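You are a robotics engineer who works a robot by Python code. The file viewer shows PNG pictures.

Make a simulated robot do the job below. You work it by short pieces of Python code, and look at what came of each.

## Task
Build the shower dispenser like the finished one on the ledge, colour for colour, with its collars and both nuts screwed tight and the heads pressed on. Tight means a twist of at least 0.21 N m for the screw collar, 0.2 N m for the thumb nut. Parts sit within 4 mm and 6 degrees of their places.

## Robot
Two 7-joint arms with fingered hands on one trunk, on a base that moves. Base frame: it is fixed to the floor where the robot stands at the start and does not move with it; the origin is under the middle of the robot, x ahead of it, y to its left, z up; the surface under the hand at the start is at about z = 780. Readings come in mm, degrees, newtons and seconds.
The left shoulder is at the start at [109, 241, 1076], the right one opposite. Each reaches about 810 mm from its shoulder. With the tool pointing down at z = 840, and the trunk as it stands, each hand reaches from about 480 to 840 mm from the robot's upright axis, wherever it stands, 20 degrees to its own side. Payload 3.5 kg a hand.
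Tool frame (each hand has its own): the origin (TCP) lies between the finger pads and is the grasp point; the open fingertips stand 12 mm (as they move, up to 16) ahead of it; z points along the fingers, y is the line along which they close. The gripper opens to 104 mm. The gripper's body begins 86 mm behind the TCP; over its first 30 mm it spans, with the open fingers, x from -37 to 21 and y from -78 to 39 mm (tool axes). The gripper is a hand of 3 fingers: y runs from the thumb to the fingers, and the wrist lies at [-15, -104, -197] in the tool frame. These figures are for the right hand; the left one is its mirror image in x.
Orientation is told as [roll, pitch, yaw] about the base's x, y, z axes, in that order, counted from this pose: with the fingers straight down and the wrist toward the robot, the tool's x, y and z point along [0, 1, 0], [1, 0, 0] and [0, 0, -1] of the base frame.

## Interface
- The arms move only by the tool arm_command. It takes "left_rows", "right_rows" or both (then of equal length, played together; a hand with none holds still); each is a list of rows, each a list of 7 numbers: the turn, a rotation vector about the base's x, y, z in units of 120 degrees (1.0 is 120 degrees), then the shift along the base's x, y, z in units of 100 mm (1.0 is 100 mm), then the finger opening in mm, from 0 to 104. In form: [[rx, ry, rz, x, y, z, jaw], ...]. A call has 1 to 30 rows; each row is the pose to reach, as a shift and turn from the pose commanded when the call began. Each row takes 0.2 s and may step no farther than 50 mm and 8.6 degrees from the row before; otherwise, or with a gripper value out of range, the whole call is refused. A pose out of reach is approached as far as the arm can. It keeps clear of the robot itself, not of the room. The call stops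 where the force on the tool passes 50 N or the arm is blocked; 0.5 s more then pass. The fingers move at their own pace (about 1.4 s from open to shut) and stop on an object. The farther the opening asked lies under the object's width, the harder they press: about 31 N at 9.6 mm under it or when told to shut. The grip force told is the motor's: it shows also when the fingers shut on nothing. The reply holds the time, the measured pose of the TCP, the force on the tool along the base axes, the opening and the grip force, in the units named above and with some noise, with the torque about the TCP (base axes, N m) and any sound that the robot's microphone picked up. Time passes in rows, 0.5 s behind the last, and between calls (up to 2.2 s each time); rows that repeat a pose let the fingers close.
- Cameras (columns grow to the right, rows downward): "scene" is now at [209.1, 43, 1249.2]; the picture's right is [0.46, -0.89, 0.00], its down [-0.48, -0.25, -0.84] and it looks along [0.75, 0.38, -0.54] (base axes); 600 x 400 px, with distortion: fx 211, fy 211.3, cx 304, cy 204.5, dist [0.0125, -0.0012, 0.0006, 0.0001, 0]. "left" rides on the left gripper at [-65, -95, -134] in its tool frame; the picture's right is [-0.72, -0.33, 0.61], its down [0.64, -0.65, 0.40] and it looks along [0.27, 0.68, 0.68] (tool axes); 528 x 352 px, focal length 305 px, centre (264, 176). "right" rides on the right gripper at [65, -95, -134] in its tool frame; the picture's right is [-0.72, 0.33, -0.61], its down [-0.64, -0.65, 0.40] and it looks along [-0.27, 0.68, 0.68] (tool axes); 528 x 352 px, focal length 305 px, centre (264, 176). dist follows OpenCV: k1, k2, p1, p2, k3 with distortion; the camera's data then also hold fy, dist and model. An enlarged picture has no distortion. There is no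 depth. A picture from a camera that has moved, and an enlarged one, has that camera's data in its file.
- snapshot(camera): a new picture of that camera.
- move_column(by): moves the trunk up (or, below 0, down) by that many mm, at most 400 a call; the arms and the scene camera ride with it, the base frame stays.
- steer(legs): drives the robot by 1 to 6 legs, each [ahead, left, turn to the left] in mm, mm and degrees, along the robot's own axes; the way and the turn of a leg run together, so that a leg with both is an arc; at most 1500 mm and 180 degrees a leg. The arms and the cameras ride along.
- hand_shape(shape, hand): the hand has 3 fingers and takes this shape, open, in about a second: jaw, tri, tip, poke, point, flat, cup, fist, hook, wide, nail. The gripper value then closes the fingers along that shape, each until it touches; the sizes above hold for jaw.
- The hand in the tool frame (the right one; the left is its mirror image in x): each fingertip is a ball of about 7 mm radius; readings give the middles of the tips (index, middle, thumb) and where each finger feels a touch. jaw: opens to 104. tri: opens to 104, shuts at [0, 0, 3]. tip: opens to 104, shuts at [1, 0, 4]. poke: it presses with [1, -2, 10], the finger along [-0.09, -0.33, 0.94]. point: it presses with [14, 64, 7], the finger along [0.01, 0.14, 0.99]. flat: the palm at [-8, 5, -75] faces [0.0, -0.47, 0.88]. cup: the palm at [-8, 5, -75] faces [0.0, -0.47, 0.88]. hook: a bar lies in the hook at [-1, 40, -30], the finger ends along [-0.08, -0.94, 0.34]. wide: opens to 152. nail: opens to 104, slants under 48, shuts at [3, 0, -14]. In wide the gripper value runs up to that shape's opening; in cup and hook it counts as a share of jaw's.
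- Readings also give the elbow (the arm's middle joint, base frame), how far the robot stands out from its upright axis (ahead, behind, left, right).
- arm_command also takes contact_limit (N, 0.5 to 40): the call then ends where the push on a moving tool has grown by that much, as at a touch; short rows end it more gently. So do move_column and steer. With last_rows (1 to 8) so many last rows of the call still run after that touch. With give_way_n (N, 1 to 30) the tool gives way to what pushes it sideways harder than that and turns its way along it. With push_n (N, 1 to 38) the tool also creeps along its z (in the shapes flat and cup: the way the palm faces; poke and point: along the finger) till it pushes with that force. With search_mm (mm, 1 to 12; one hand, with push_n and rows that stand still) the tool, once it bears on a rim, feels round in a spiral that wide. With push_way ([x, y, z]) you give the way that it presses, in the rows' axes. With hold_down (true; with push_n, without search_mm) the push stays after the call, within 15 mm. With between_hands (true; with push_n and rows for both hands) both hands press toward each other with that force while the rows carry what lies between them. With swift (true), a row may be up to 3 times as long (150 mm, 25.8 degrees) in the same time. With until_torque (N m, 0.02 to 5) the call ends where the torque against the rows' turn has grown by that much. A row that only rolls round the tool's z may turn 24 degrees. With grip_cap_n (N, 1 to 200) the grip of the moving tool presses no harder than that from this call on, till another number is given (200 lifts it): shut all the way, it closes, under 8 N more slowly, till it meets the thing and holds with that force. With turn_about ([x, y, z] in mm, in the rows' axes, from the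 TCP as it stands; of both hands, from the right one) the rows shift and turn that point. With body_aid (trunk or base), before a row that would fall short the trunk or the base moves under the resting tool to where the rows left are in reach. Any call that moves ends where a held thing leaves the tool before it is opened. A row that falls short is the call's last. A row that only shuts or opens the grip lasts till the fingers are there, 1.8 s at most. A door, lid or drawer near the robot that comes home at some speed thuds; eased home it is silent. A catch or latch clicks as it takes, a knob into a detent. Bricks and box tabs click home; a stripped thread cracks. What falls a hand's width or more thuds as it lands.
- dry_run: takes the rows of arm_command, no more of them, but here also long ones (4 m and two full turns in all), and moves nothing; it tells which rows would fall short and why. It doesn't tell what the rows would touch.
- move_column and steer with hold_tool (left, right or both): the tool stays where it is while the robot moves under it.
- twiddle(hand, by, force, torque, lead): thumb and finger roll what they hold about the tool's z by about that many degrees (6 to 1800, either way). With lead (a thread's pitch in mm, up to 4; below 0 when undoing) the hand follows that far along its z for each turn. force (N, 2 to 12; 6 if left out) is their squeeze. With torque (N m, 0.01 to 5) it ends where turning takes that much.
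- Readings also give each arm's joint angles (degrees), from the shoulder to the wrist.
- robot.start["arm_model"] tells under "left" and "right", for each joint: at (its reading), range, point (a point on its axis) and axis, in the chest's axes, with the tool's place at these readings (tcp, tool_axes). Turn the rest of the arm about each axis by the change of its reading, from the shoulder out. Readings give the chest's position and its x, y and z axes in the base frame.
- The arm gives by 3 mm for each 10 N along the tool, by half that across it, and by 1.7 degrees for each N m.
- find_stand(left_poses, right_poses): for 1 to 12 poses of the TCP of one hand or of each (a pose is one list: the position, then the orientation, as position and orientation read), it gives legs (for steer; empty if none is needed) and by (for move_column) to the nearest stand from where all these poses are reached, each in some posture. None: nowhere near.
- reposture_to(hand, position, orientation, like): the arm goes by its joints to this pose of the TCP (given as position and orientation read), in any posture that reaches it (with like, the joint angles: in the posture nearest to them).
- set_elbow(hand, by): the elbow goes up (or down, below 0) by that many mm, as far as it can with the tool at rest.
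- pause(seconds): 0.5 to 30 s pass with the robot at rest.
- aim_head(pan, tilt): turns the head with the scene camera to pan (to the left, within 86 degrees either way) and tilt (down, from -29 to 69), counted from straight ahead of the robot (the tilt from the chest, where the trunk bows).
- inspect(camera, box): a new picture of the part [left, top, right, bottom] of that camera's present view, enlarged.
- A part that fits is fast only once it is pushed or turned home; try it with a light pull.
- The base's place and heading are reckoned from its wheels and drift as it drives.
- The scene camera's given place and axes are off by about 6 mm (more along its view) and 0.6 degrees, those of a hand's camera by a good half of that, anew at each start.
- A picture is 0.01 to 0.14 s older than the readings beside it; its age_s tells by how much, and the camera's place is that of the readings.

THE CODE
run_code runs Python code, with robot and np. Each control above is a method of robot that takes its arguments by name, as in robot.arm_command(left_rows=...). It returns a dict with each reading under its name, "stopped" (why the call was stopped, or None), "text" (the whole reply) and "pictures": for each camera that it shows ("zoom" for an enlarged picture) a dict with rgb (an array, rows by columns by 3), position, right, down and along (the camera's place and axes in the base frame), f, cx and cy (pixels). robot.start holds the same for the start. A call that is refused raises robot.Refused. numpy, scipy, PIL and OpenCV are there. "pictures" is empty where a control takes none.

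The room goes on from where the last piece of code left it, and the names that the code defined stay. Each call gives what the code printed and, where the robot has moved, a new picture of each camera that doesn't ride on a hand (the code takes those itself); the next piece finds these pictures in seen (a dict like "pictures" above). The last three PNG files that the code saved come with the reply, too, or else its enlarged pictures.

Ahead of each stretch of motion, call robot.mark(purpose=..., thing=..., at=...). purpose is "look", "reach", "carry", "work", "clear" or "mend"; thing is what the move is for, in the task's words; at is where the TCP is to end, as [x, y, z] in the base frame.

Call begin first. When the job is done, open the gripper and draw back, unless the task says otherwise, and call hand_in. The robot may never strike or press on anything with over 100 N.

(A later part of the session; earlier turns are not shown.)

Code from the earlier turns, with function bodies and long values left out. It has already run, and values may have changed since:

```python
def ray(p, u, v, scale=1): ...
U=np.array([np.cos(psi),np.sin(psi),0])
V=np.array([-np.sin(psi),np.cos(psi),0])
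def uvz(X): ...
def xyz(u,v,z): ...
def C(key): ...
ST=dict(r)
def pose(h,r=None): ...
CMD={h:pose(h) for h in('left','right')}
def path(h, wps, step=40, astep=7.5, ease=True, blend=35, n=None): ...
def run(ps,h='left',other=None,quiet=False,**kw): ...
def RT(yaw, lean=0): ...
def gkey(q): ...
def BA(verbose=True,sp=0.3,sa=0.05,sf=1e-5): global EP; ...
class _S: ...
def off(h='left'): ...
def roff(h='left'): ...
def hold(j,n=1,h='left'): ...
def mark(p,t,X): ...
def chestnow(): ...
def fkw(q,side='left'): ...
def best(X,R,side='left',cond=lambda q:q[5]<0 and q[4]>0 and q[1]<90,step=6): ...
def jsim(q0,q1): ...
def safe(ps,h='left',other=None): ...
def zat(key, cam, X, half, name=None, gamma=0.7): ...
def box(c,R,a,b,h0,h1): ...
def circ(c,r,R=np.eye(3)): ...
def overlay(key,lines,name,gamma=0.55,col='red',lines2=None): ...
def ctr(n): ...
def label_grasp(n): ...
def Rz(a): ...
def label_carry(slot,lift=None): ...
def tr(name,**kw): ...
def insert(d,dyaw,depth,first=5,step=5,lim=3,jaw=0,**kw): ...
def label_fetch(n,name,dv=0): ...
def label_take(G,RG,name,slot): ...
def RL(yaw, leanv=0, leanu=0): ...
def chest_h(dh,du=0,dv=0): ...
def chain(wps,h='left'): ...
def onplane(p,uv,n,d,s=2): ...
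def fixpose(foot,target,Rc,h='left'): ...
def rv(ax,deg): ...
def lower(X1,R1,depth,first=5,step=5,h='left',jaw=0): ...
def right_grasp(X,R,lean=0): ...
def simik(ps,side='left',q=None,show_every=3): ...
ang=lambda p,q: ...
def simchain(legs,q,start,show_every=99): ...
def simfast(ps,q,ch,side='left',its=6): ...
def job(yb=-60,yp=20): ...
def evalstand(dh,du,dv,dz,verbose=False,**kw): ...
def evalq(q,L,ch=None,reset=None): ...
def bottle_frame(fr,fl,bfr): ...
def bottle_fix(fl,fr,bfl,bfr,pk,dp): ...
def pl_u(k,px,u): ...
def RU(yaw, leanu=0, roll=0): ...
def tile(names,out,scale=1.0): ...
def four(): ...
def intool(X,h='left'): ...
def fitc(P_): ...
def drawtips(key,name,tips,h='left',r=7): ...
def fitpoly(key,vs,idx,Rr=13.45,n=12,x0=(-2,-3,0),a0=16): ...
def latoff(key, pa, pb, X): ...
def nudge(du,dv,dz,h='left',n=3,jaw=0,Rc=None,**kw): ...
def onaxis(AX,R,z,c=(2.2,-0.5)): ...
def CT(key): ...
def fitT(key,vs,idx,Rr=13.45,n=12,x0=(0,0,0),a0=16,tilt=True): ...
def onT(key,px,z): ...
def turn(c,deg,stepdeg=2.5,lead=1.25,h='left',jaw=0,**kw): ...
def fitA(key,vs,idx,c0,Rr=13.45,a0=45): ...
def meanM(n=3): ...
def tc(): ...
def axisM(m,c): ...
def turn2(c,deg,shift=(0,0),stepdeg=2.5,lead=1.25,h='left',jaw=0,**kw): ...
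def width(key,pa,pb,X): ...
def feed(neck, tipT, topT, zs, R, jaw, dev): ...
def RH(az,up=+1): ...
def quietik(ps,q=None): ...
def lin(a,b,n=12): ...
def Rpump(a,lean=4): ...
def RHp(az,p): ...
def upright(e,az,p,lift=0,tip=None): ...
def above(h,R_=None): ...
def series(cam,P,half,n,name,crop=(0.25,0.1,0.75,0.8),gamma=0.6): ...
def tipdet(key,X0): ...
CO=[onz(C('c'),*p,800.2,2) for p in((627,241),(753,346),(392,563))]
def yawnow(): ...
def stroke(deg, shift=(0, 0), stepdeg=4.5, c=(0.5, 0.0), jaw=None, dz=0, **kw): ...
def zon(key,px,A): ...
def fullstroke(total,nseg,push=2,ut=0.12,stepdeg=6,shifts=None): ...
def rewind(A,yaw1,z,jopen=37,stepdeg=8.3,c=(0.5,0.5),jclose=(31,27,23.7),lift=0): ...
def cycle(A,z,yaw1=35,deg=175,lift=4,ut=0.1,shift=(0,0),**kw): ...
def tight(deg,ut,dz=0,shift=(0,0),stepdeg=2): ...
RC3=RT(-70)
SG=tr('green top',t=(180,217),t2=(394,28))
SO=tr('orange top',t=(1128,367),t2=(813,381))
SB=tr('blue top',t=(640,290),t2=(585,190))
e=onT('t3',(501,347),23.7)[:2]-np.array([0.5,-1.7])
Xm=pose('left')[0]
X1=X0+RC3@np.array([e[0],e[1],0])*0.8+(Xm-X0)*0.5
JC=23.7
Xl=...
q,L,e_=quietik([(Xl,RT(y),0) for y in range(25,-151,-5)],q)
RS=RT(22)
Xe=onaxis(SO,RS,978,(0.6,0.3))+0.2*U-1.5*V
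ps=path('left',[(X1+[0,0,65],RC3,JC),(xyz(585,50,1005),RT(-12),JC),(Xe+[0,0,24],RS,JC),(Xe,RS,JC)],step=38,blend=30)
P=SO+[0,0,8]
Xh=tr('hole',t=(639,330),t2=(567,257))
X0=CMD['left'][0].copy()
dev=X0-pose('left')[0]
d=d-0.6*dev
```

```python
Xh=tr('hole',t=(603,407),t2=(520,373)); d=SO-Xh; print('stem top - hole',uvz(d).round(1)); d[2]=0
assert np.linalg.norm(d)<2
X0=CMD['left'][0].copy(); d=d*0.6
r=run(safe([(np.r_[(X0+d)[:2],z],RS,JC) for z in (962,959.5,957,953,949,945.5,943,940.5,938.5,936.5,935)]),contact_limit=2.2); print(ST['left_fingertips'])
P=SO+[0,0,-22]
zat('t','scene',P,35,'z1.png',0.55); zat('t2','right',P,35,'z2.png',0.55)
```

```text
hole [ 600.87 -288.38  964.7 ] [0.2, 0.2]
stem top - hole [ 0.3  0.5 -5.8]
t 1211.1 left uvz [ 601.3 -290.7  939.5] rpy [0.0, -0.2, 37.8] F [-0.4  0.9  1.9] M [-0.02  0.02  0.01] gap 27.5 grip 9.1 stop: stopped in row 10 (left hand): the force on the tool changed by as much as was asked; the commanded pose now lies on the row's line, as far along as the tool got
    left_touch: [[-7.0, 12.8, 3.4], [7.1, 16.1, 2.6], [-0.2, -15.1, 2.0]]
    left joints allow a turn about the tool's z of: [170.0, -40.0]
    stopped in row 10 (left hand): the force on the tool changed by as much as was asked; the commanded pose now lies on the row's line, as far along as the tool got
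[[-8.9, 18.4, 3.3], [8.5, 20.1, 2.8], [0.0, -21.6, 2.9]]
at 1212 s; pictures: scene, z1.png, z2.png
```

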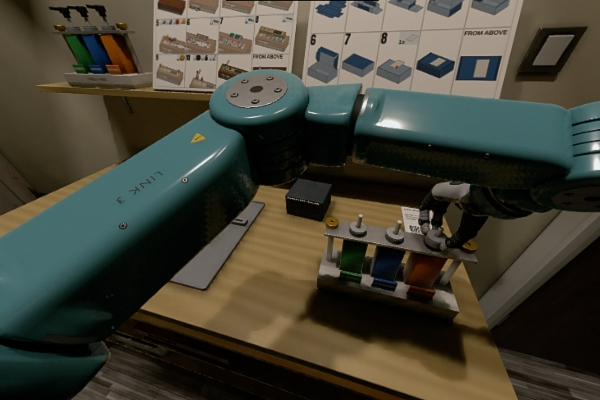

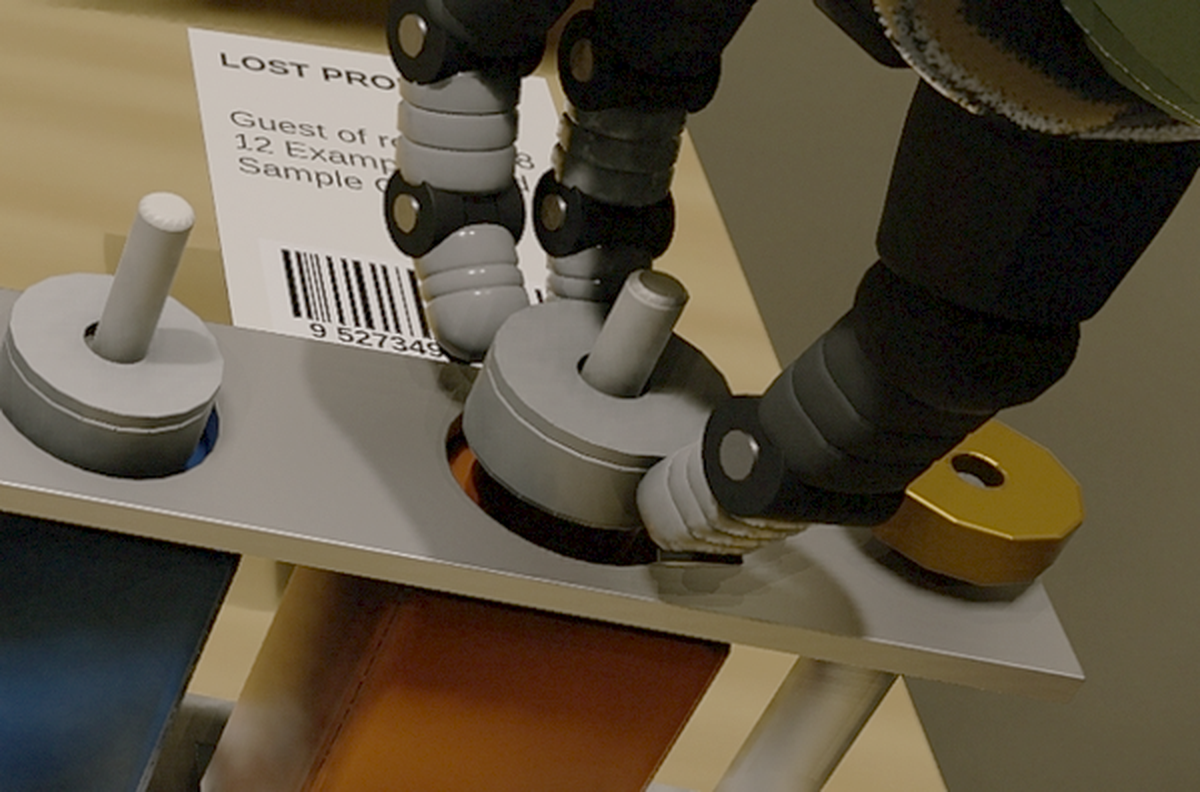

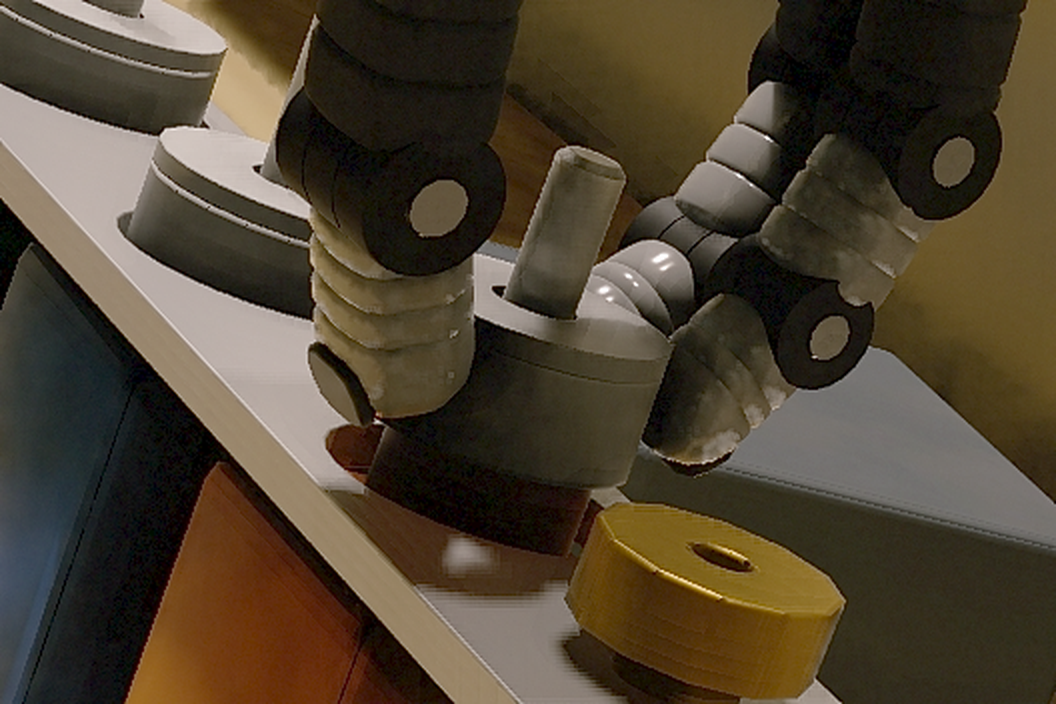

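```python
mark('work','screw collar',onaxis(SO,RS,932,(0.6,0.3)))
r=stroke(65,(0.6,0.6),stepdeg=5,push_n=2.5,until_torque=0.12); print(ST['left_fingertips'])
zat('t','scene',P-V*15,35,'z1.png',0.5); zat('t2','right',P-V*10,35,'z2.png',0.5); zat('t3','left',P-V*15,45,'z3.png',0.5)
```

```text
t 1215.3 left uvz [ 601.6 -289.1  933.8] rpy [0.2, 0.1, -27.0] F [-0.3 -0.   2.5] M [ 0.02 -0.01  0.03] gap 27.5 grip 9.4 stop: None
    left_touch: [[-7.3, 12.4, 2.4], [7.0, 14.2, 2.6], [-0.6, -14.8, 2.6]]
    left joints allow a turn about the tool's z of: [100.0, -110.0]
[[-8.9, 18.4, 3.3], [8.5, 20.1, 2.8], [-0.6, -20.7, 2.1]]
at 1217 s; pictures: scene, z1.png, z2.png, z3.png
```

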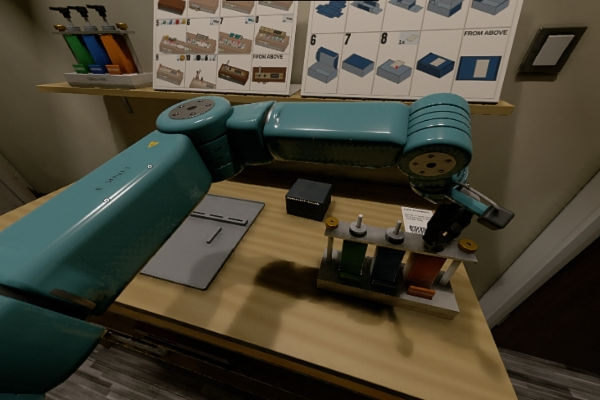

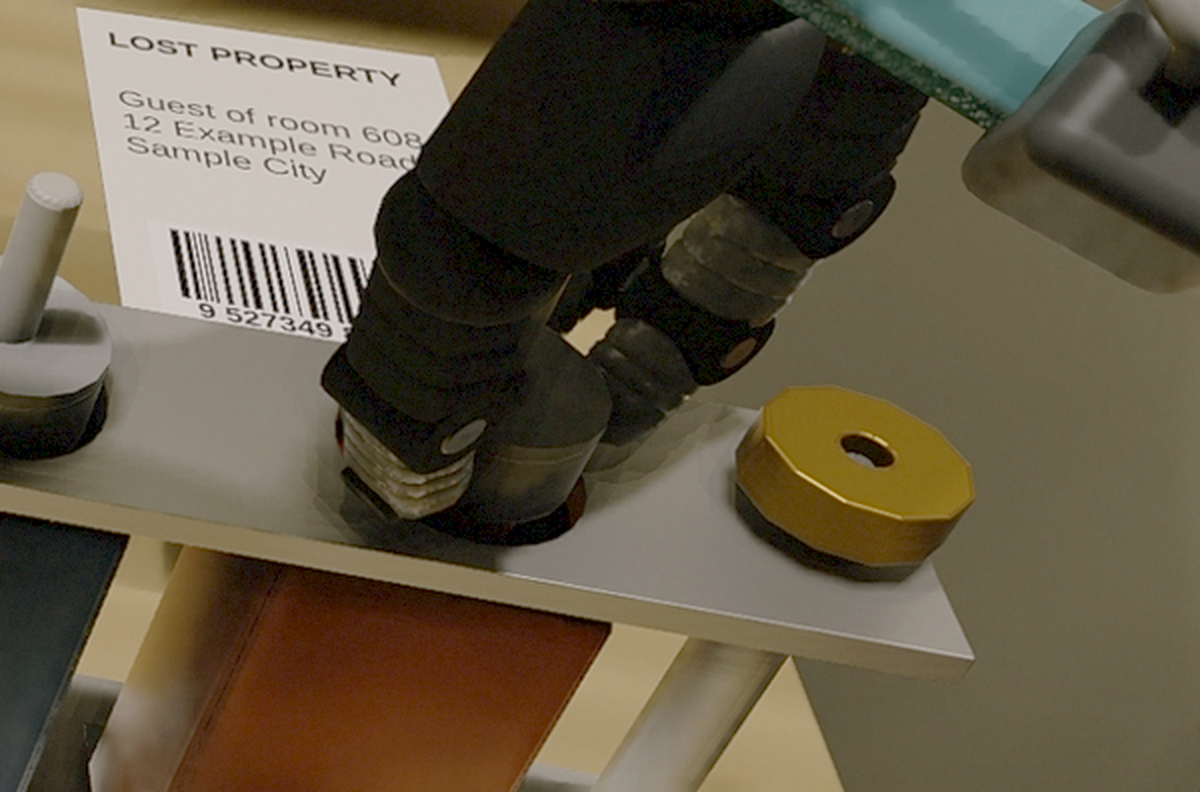

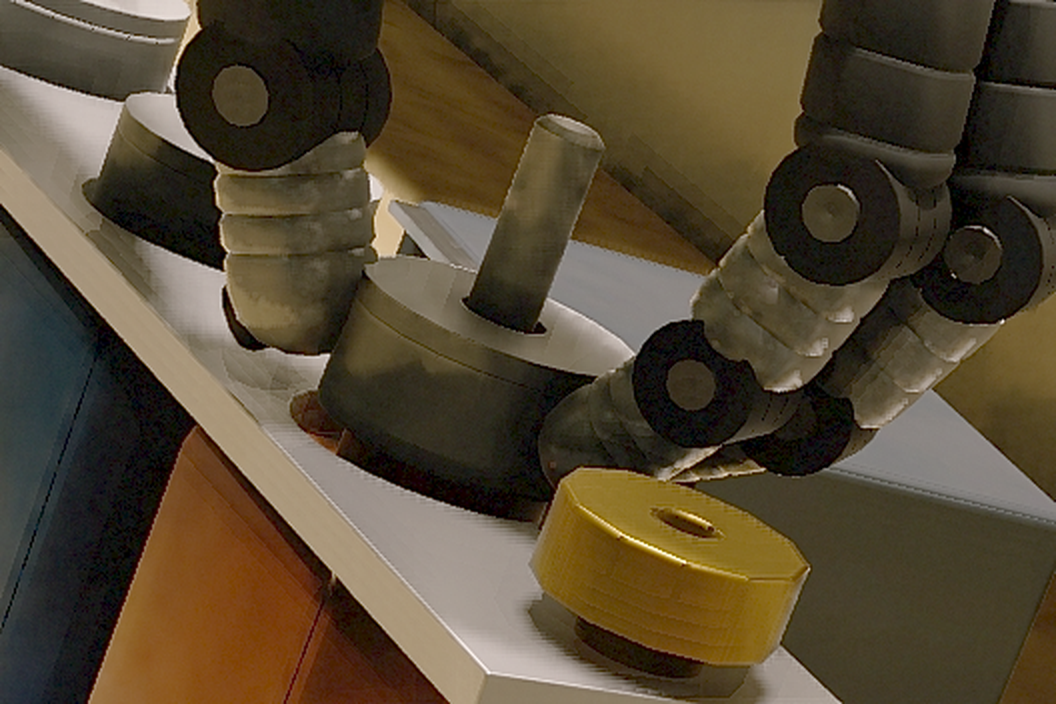

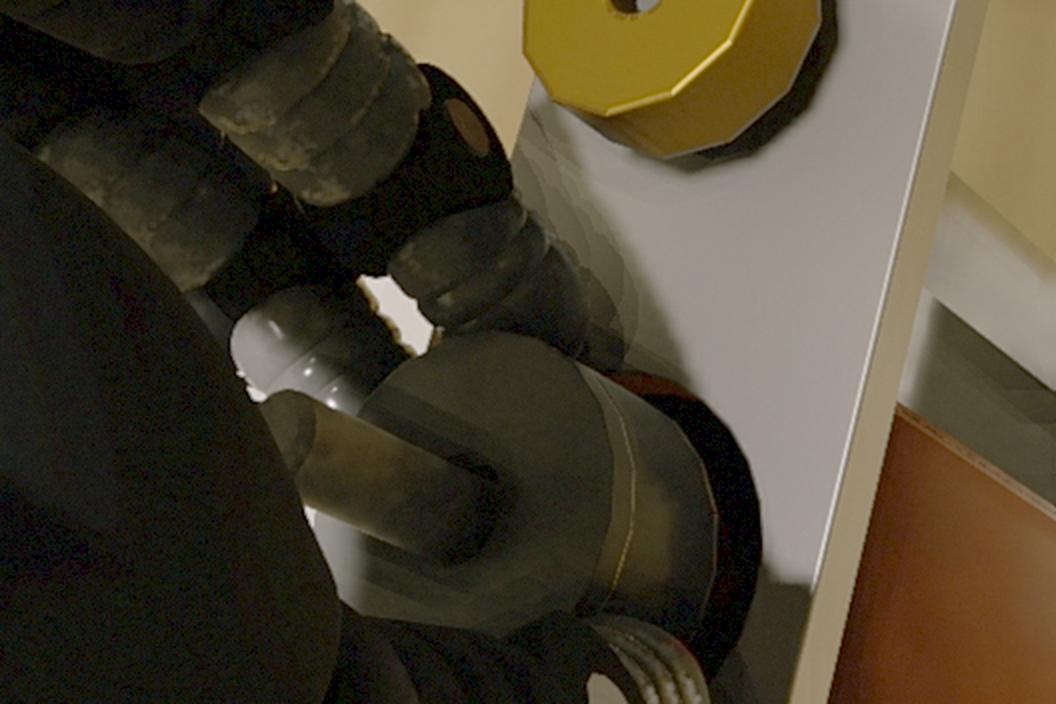

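```python
X,R=pose('left'); print('collar top',zon('t2',(504,315),SO))
Ah=tr('hole',t2=(504,315),t3=(455,513))
D=tr('iDIP',t=(739,352),t2=(689,384),t3=(466,127)); print('tool',(R.T@(D-X)).round(1))
Nt=tr('nut',t=(867,450),t2=(686,521)); print('nut dist',np.linalg.norm((Nt-SO)[:2]))
o,d=ray(C('t2'),797,420,2); ot=R.T@(o-X); dt=R.T@d
for x in (0,3,6): print(x,(ot+dt*(x-ot[0])/dt[0]).round(1))
print('hole tool',(R.T@(Ah-X)).round(1))
```

```text
collar top 937.7423926342215
hole [ 602.53 -287.99  937.89] [0.4, 0.4]
iDIP [ 608.22 -319.85  944.27] [0.5, 0.4, 0.8]
tool [-17.9  25.9 -10.6]
nut [ 601.94 -338.3   934.73] [0.1, 0.1]
nut dist 50.45107803858231
0 [ 0.  34.7 -6.9]
3 [ 3.  34.1 -6.1]
6 [ 6.  33.6 -5.3]
hole tool [ 1.4 -0.1 -4.1]
at 1217 s; pictures: none, as the robot has not moved
```

```python
r=stroke(29,(0,0.3),stepdeg=4.8,push_n=2.5,until_torque=0.12)
zat('t2','right',P,35,'z2.png',0.5)
AXO=xyz(601.6,-289.2,934)
ps=rewind(AXO,48,936.0,lift=0)
r=run(safe(ps),grip_cap_n=9); tc(); print(ST['left_fingertips'])
zat('t','scene',P,35,'z1.png',0.5); zat('t21','right',P,35,'z3.png',0.5)
```

```text
t 1220.6 left uvz [ 601.4 -288.5  933.8] rpy [-0.1, 0.2, -55.8] F [-0.7  1.1  2.2] M [-0.   -0.01  0.  ] gap 26.6 grip 9.2 stop: None
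    left_touch: [[-5.2, 12.7, 2.9], [6.6, 15.9, 3.5], [0.0, -15.1, 3.0]]
    left joints allow a turn about the tool's z of: [70.0, -140.0]
t 1227.7 left uvz [ 601.2 -291.   936.2] rpy [-0.2, 0.2, 64.3] F [-0.5  0.2  1.3] M [-0.01 -0.02  0.  ] gap 25.1 grip 7.1 stop: None
    left_mean force: [0.05, 0.41, 0.24]
    left_touch: [[-6.6, 14.5, 4.3], [5.6, 16.3, 4.5], [0.1, -14.1, 2.7]]
    right_mean force: [-0.12, -0.16, -0.05]
    left joints allow a turn about the tool's z of: [190.0, -20.0]
touch centre [ 1.6  1.3 15.5]
[[-9.7, 18.6, 4.4], [9.8, 19.9, 3.9], [-0.3, -19.8, 3.2]]
at 1229 s; pictures: scene, z2.png, z1.png, z3.png
```

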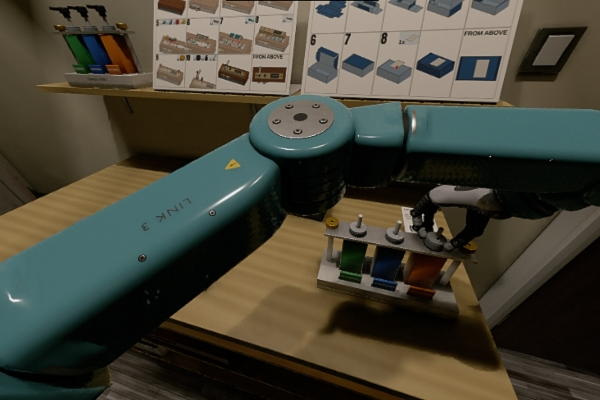

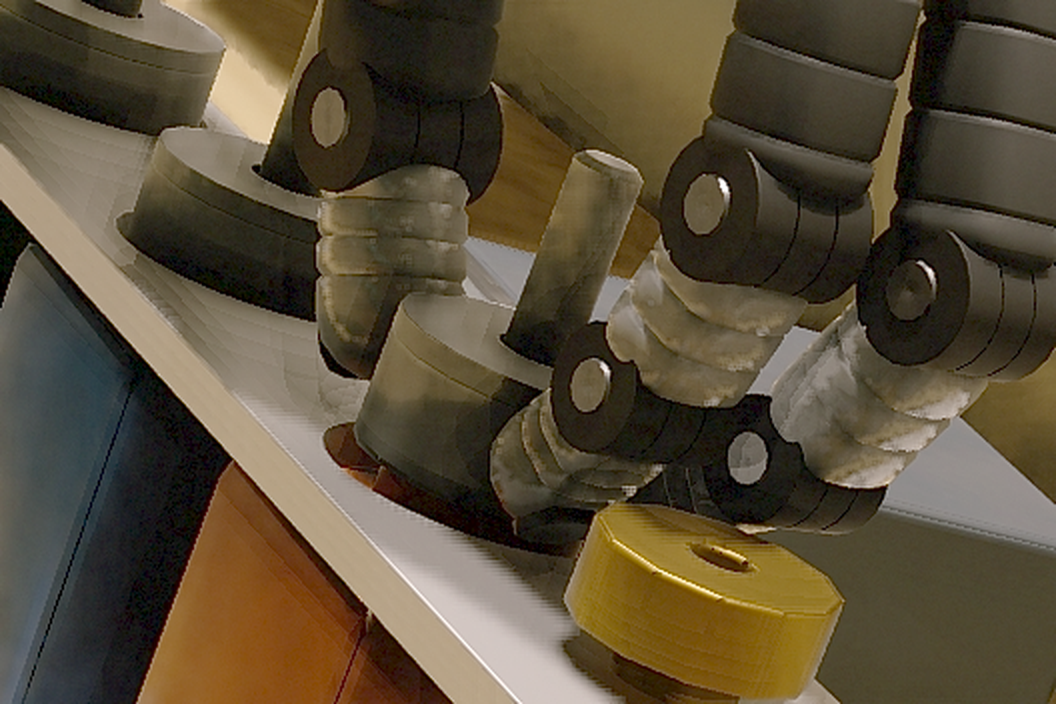

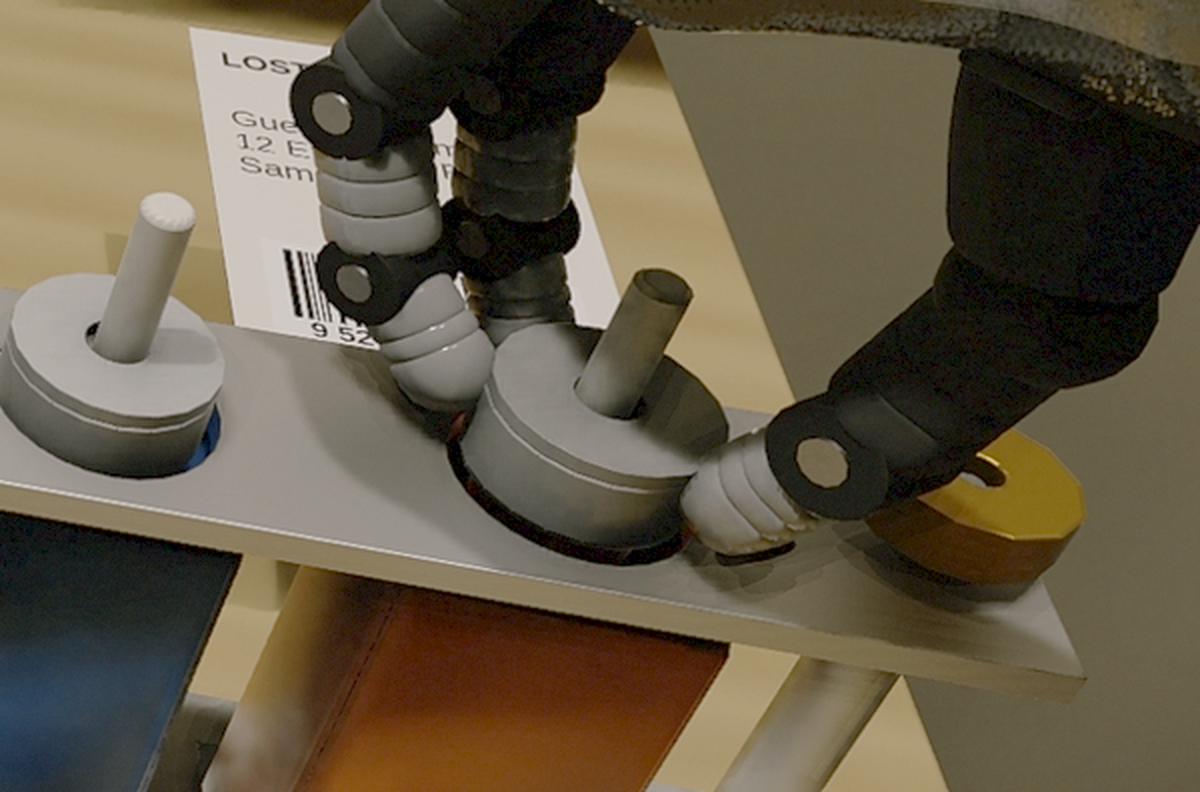

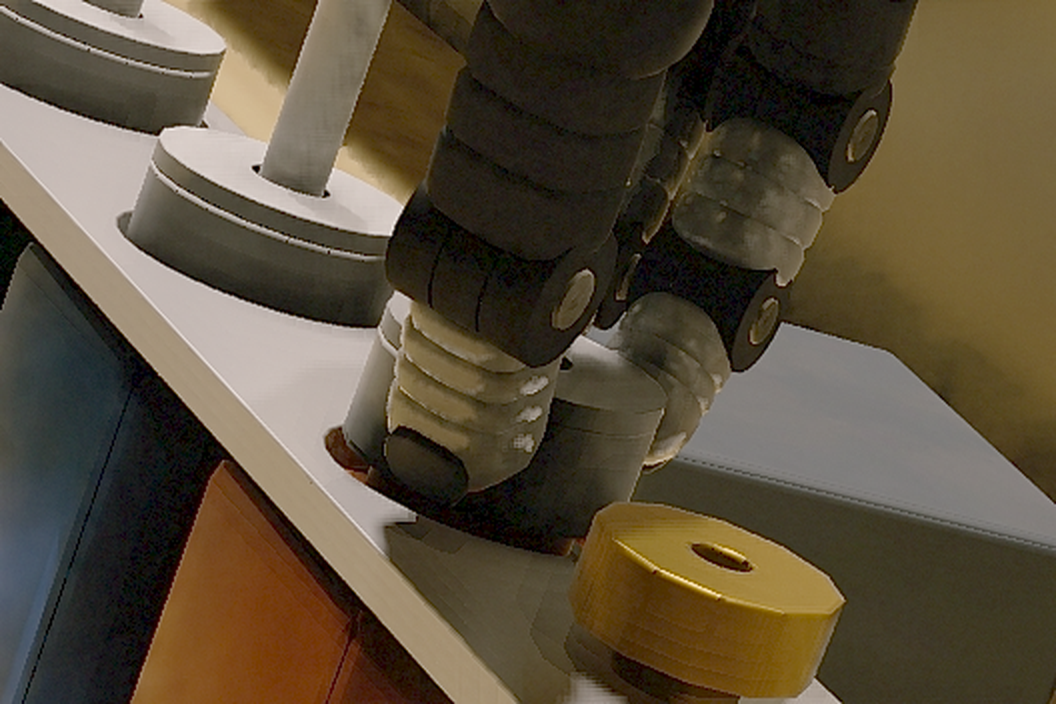

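```python
print('collar top',zon('t',(610,398),SO))
r=stroke(114,(0,1.2),stepdeg=6,push_n=1.5,until_torque=0.12); print(ST['left_fingertips'])
zat('t','scene',P,35,'z1.png',0.5); zat('t2','right',P,35,'z2.png',0.5)
```

```text
collar top 937.0259668576073
t 1234.9 left uvz [ 601.4 -289.   935. ] rpy [-0.1, 0.2, -49.9] F [0.3 0.  1.9] M [0.02 0.   0.05] gap 25.7 grip 5.7 stop: None
    left_touch: [[-6.0, 13.5, 4.8], [7.3, 16.4, 3.7], [-0.4, -15.0, 2.7]]
    left joints allow a turn about the tool's z of: [80.0, -130.0]
[[-9.7, 18.6, 4.4], [9.8, 19.9, 3.9], [-0.3, -19.8, 3.2]]
at 1236 s; pictures: scene, z1.png, z2.png
```

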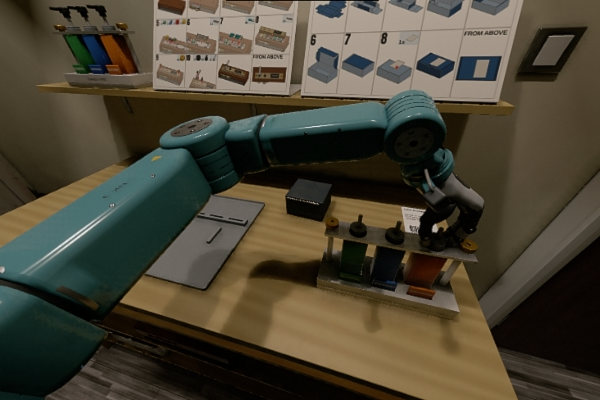

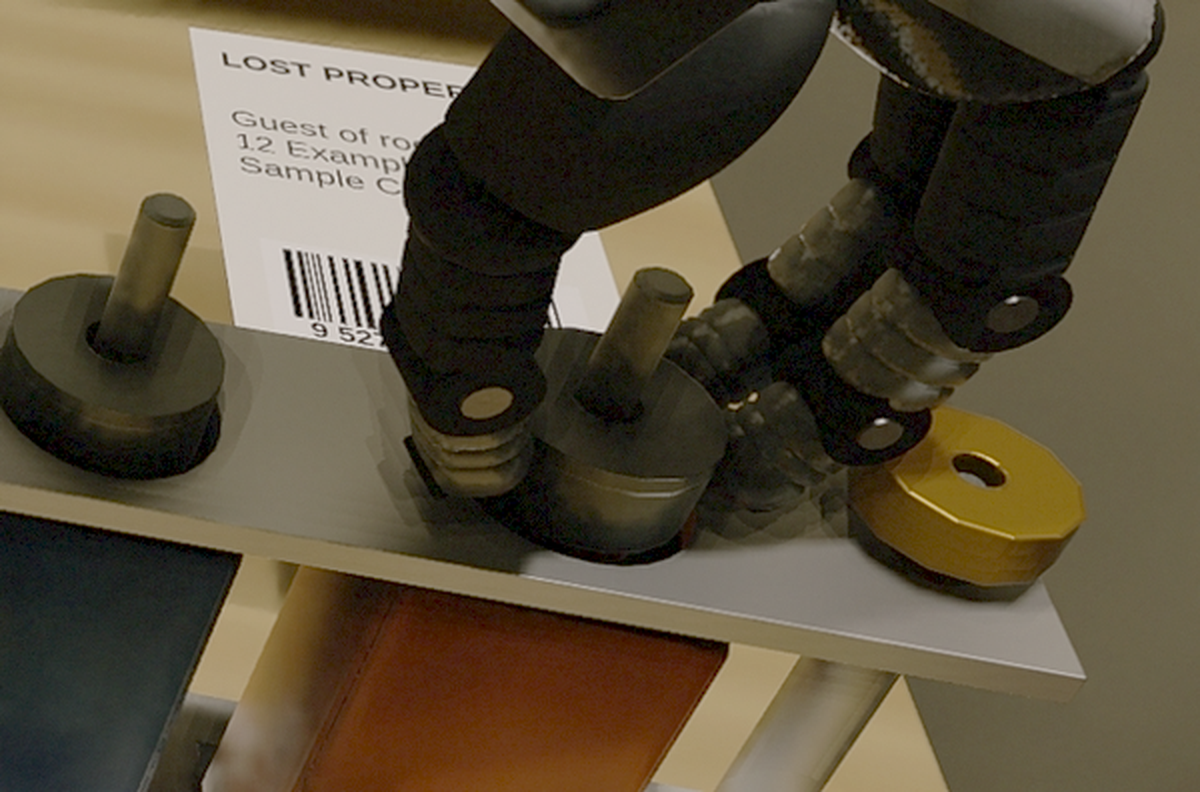

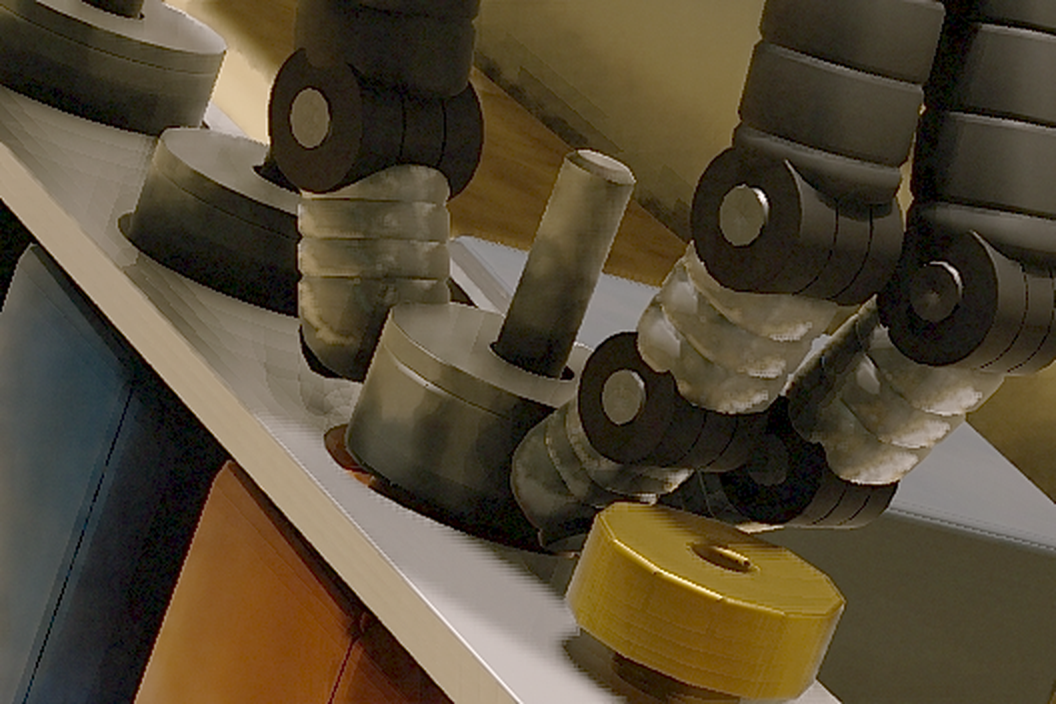

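```python
print('collar top',zon('t2',(532,360),SO))
AXO=xyz(601.6,-289.2,934)
ok=cycle(AXO,935.0,yaw1=50,deg=122,lift=0,shift=(0,0.4)); print(ok)
zat('t2','right',P,35,'z1.png',0.5)
if ok:
    ok=cycle(AXO,934.2,yaw1=50,deg=122,lift=0,shift=(0,0.4)); print(ok)
    zat('t21','right',P,35,'z2.png',0.5)
```

```text
collar top 936.2905993942404
touch centre [-1.4  2.4 15.7]
grip 8.4 [ 601.2 -289.1  934.4] [-0.4 -0.3 -0.9]
t 1248.7 left uvz [ 601.5 -288.4  935. ] rpy [0.1, -0.3, -55.9] F [-0.4 -0.3 -0.4] M [0.01 0.03 0.03] gap 28.0 grip 9.0 stop: None
    left_touch: [[-6.9, 16.3, 3.0], [6.4, 16.7, 3.0], [0.3, -12.2, 2.6]]
    left joints allow a turn about the tool's z of: [80.0, -140.0]
True
touch centre [ 0.7  1.1 16. ]
grip 8.3 [ 600.4 -290.   931.9] [-0.3  0.4 -0.3]
t 1259.9 left uvz [ 600.8 -287.7  931.6] rpy [0.2, -0.3, -55.9] F [ 0.2 -0.3  0.5] M [-0.02 -0.   -0.01] gap 27.9 grip 9.1 stop: None
    left_touch: [[-6.0, 15.0, 3.8], [7.2, 15.7, 4.2], [0.7, -15.2, 2.1]]
    left joints allow a turn about the tool's z of: [80.0, -140.0]
True
at 1260 s; pictures: scene, z1.png, z2.png
```

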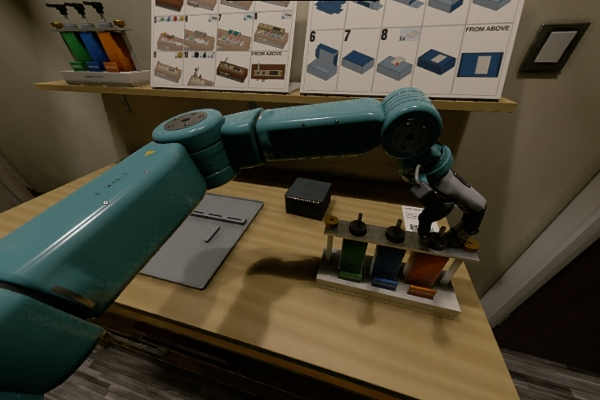

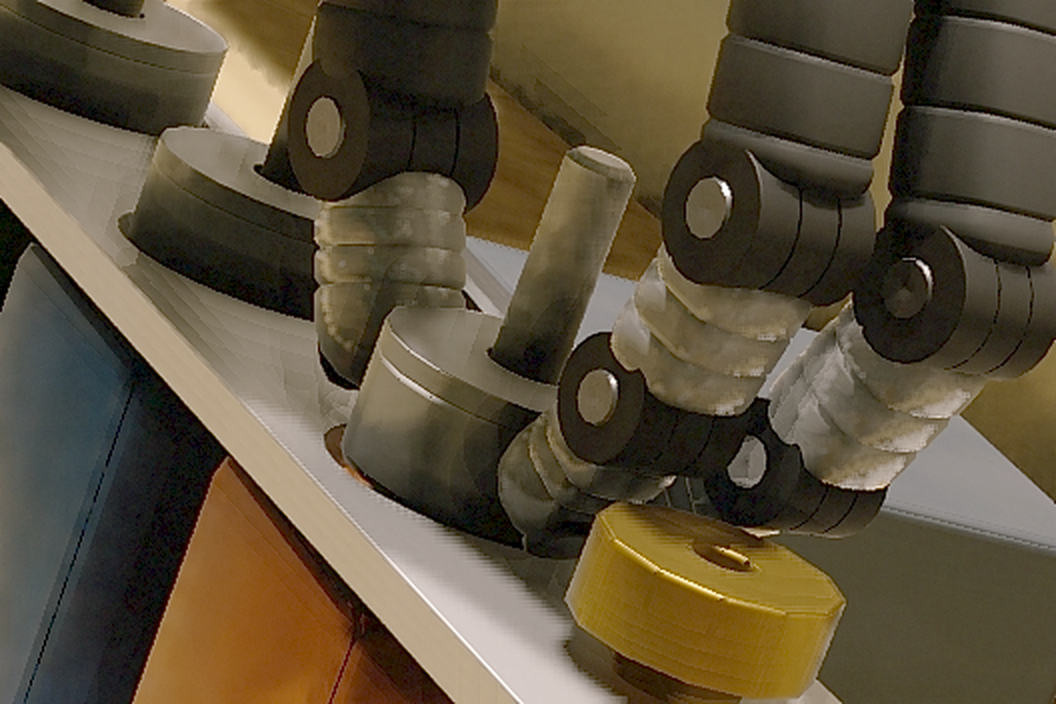

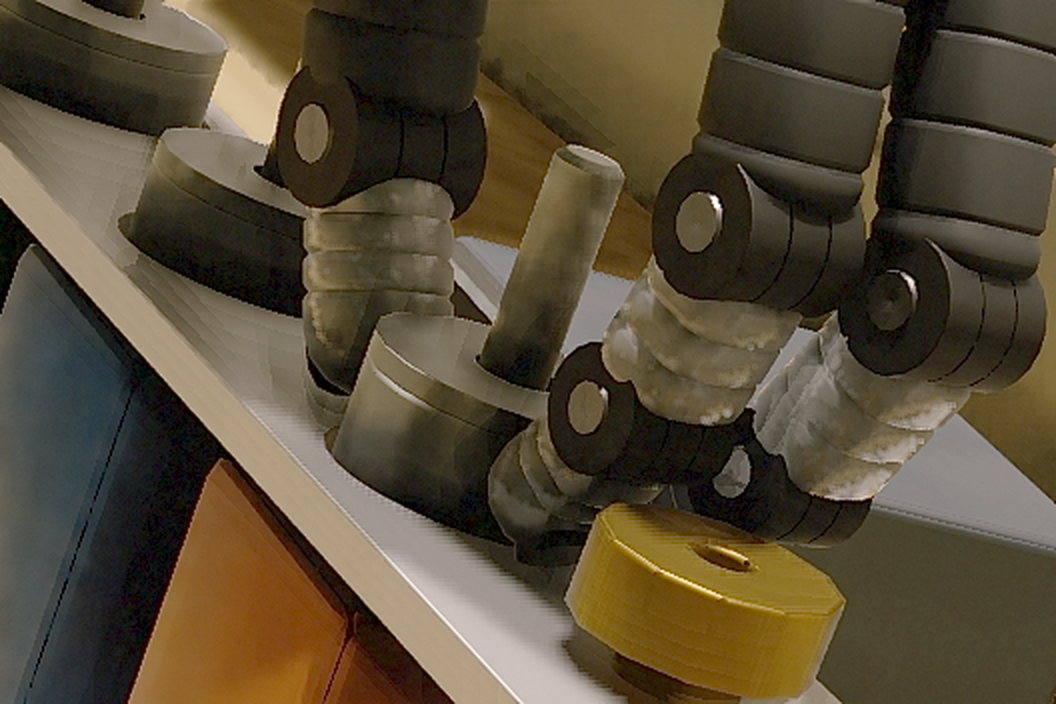

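```python
print('collar top',zon('t2',(527,366),SO),zon('t21',(515,371),SO),ST['chest position'],uvz(CMD['left'][0]))
ok=cycle(AXO,934.0,yaw1=50,deg=122,lift=0,shift=(0.3,0.2),ut=0.09); print(ok)
zat('t2','right',P,35,'z1.png',0.5)
if ok:
    ok=cycle(AXO,933.6,yaw1=50,deg=122,lift=0,shift=(0.3,0.2),ut=0.09); print(ok)
    zat('t21','right',P,35,'z2.png',0.5)
```

```text
collar top 935.3553170942616 934.3596611956613 [187.5, -104.7, 1052.1] [ 600.97 -288.48  933.2 ]
touch centre [ 1.8  0.5 16.1]
grip 8.9 [ 600.9 -289.7  933.7] [-0.1  0.7  0.5]
t 1273.1 left uvz [ 600.6 -286.4  932.5] rpy [0.1, -0.4, -55.5] F [ 0.4 -1.3  0.5] M [0.   0.   0.03] gap 27.0 grip 9.3 stop: None
    left_touch: [[-6.3, 14.8, 4.3], [7.0, 14.4, 4.4], [1.5, -15.4, 1.5]]
    left joints allow a turn about the tool's z of: [80.0, -140.0]
True
touch centre [ 0.9  1.2 15.6]
grip 9.3 [ 601.  -288.6  933.3] [-0.   0.9  0.1]
t 1284.7 left uvz [ 601.5 -288.5  930.6] rpy [-0.2, -0.2, -55.6] F [-0.3 -0.6  0.1] M [ 0.01 -0.    0.01] gap 28.1 grip 9.2 stop: None
    left_touch: [[-7.1, 14.9, 3.1], [6.1, 15.4, 3.0], [0.4, -15.6, 3.0]]
    left joints allow a turn about the tool's z of: [80.0, -140.0]
True
at 1285 s; pictures: scene, z1.png, z2.png
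```

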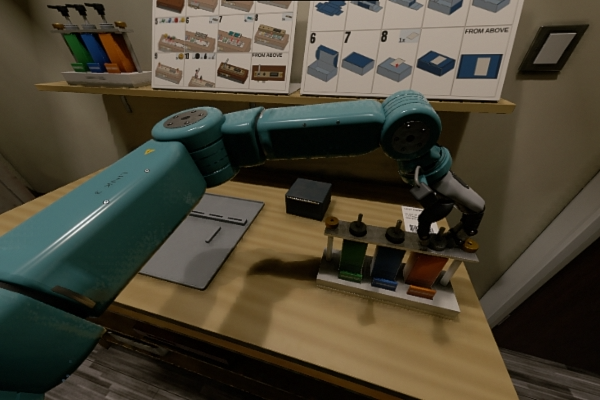

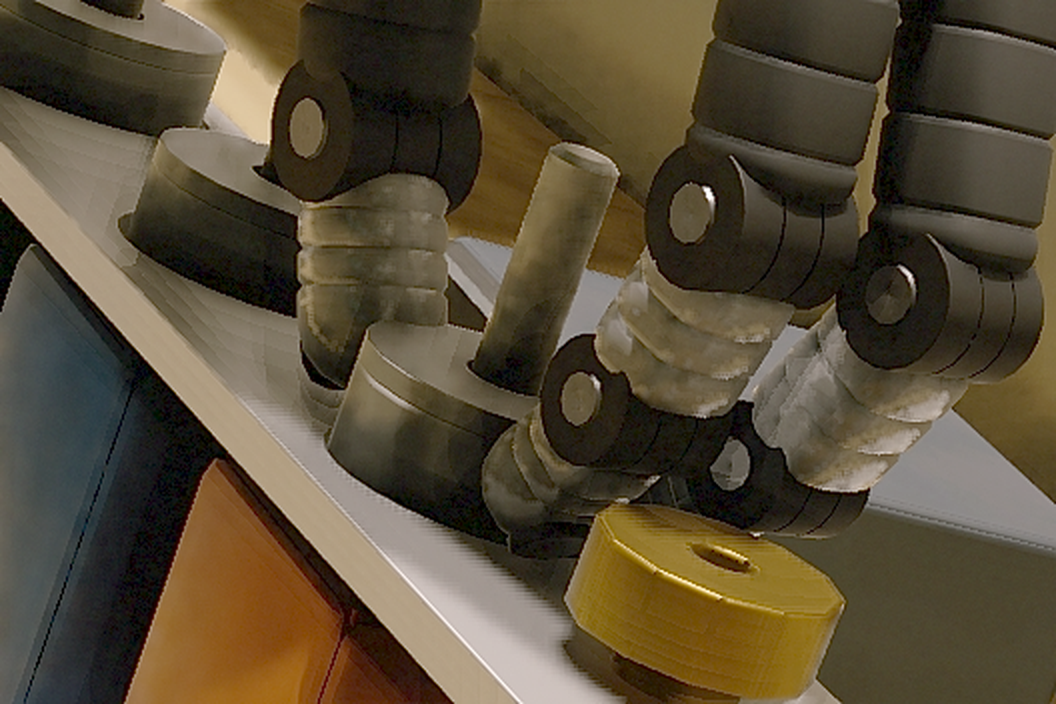

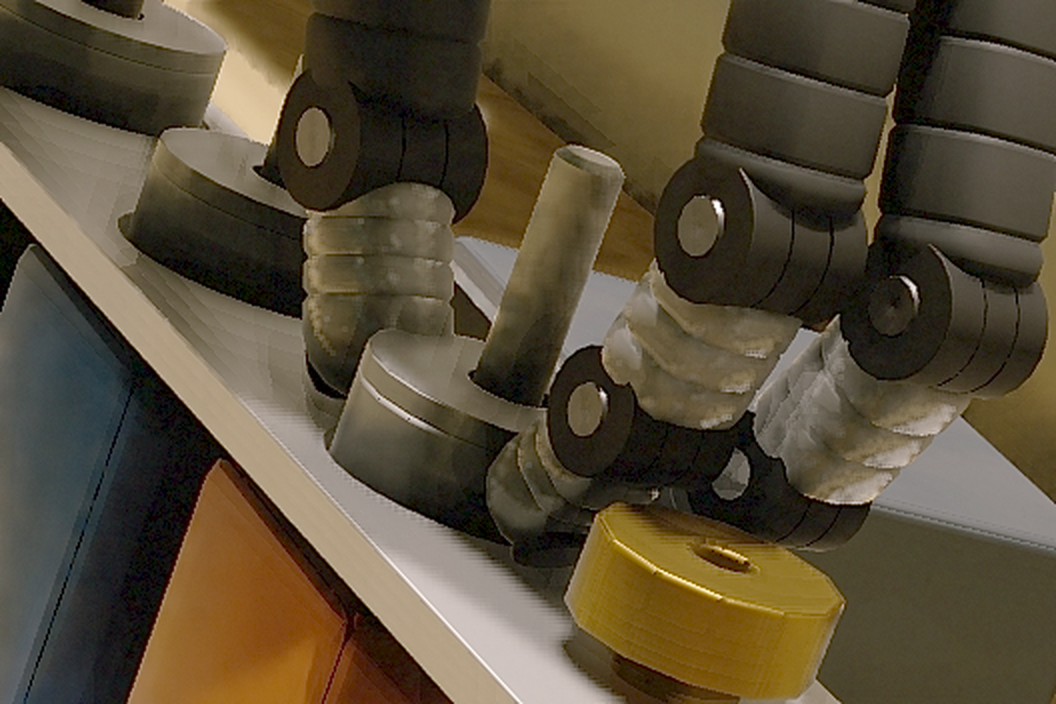

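```python
print('collar top',zon('t2',(506,378),SO),zon('t21',(508,388),SO))
ok=cycle(AXO,933.2,yaw1=50,deg=120,lift=0,shift=(0.5,0.0),ut=0.09); print(ok)
zat('t2','right',P,35,'z1.png',0.5)
AXO=xyz(601.9,-289.0,934)
r=run(safe(rewind(AXO,45,932.2,lift=0,jclose=(31,27,23.7,20,16.5,16.5))),grip_cap_n=21); c_=tc(); JC=16.5; print(ST['left_fingertips'])
zat('t','scene',P,35,'z2.png',0.5); zat('t3','left',P,35,'z3.png',0.5)
```

```text
collar top 933.2102927553032 932.2624342536274
touch centre [ 1.1  1.9 15.4]
grip 6.6 [ 601.8 -289.3  932.2] [-0.3 -0.2  0.3]
t 1296.6 left uvz [ 600.6 -290.4  932.6] rpy [-0.2, -0.4, 5.9] F [0.  1.1 1.6] M [-0.01 -0.04  0.11] gap 26.2 grip 6.8 stop: stopped in row 11 (left hand): the torque grew by the amount asked; the commanded pose is now the measured one
    left_touch: [[-7.4, 16.3, 4.2], [5.5, 16.1, 4.2], [-0.9, -14.1, 3.5]]
    left joints allow a turn about the tool's z of: [140.0, -80.0]
    stopped in row 11 (left hand): the torque grew by the amount asked; the commanded pose is now the measured one
False
t 1301.8 left uvz [ 602.2 -288.2  931.7] rpy [0.0, 0.3, 60.8] F [-1.2 -1.   0.7] M [ 0.02 -0.01 -0.02] gap 26.5 grip 21.0 stop: None
    left_mean force: [-0.64, -1.66, 0.34]
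    left_touch: [[-6.6, 16.5, 3.4], [8.2, 14.8, 2.8], [-1.0, -13.7, 1.6]]
    right_mean force: [0.28, -0.09, 0.08]
    left joints allow a turn about the tool's z of: [190.0, -20.0]
touch centre [-0.8  2.  15.7]
[[-8.7, 20.0, 2.9], [9.7, 18.8, 2.3], [0.4, -19.3, 2.1]]
at 1303 s; pictures: scene, z1.png, z2.png, z3.png
```

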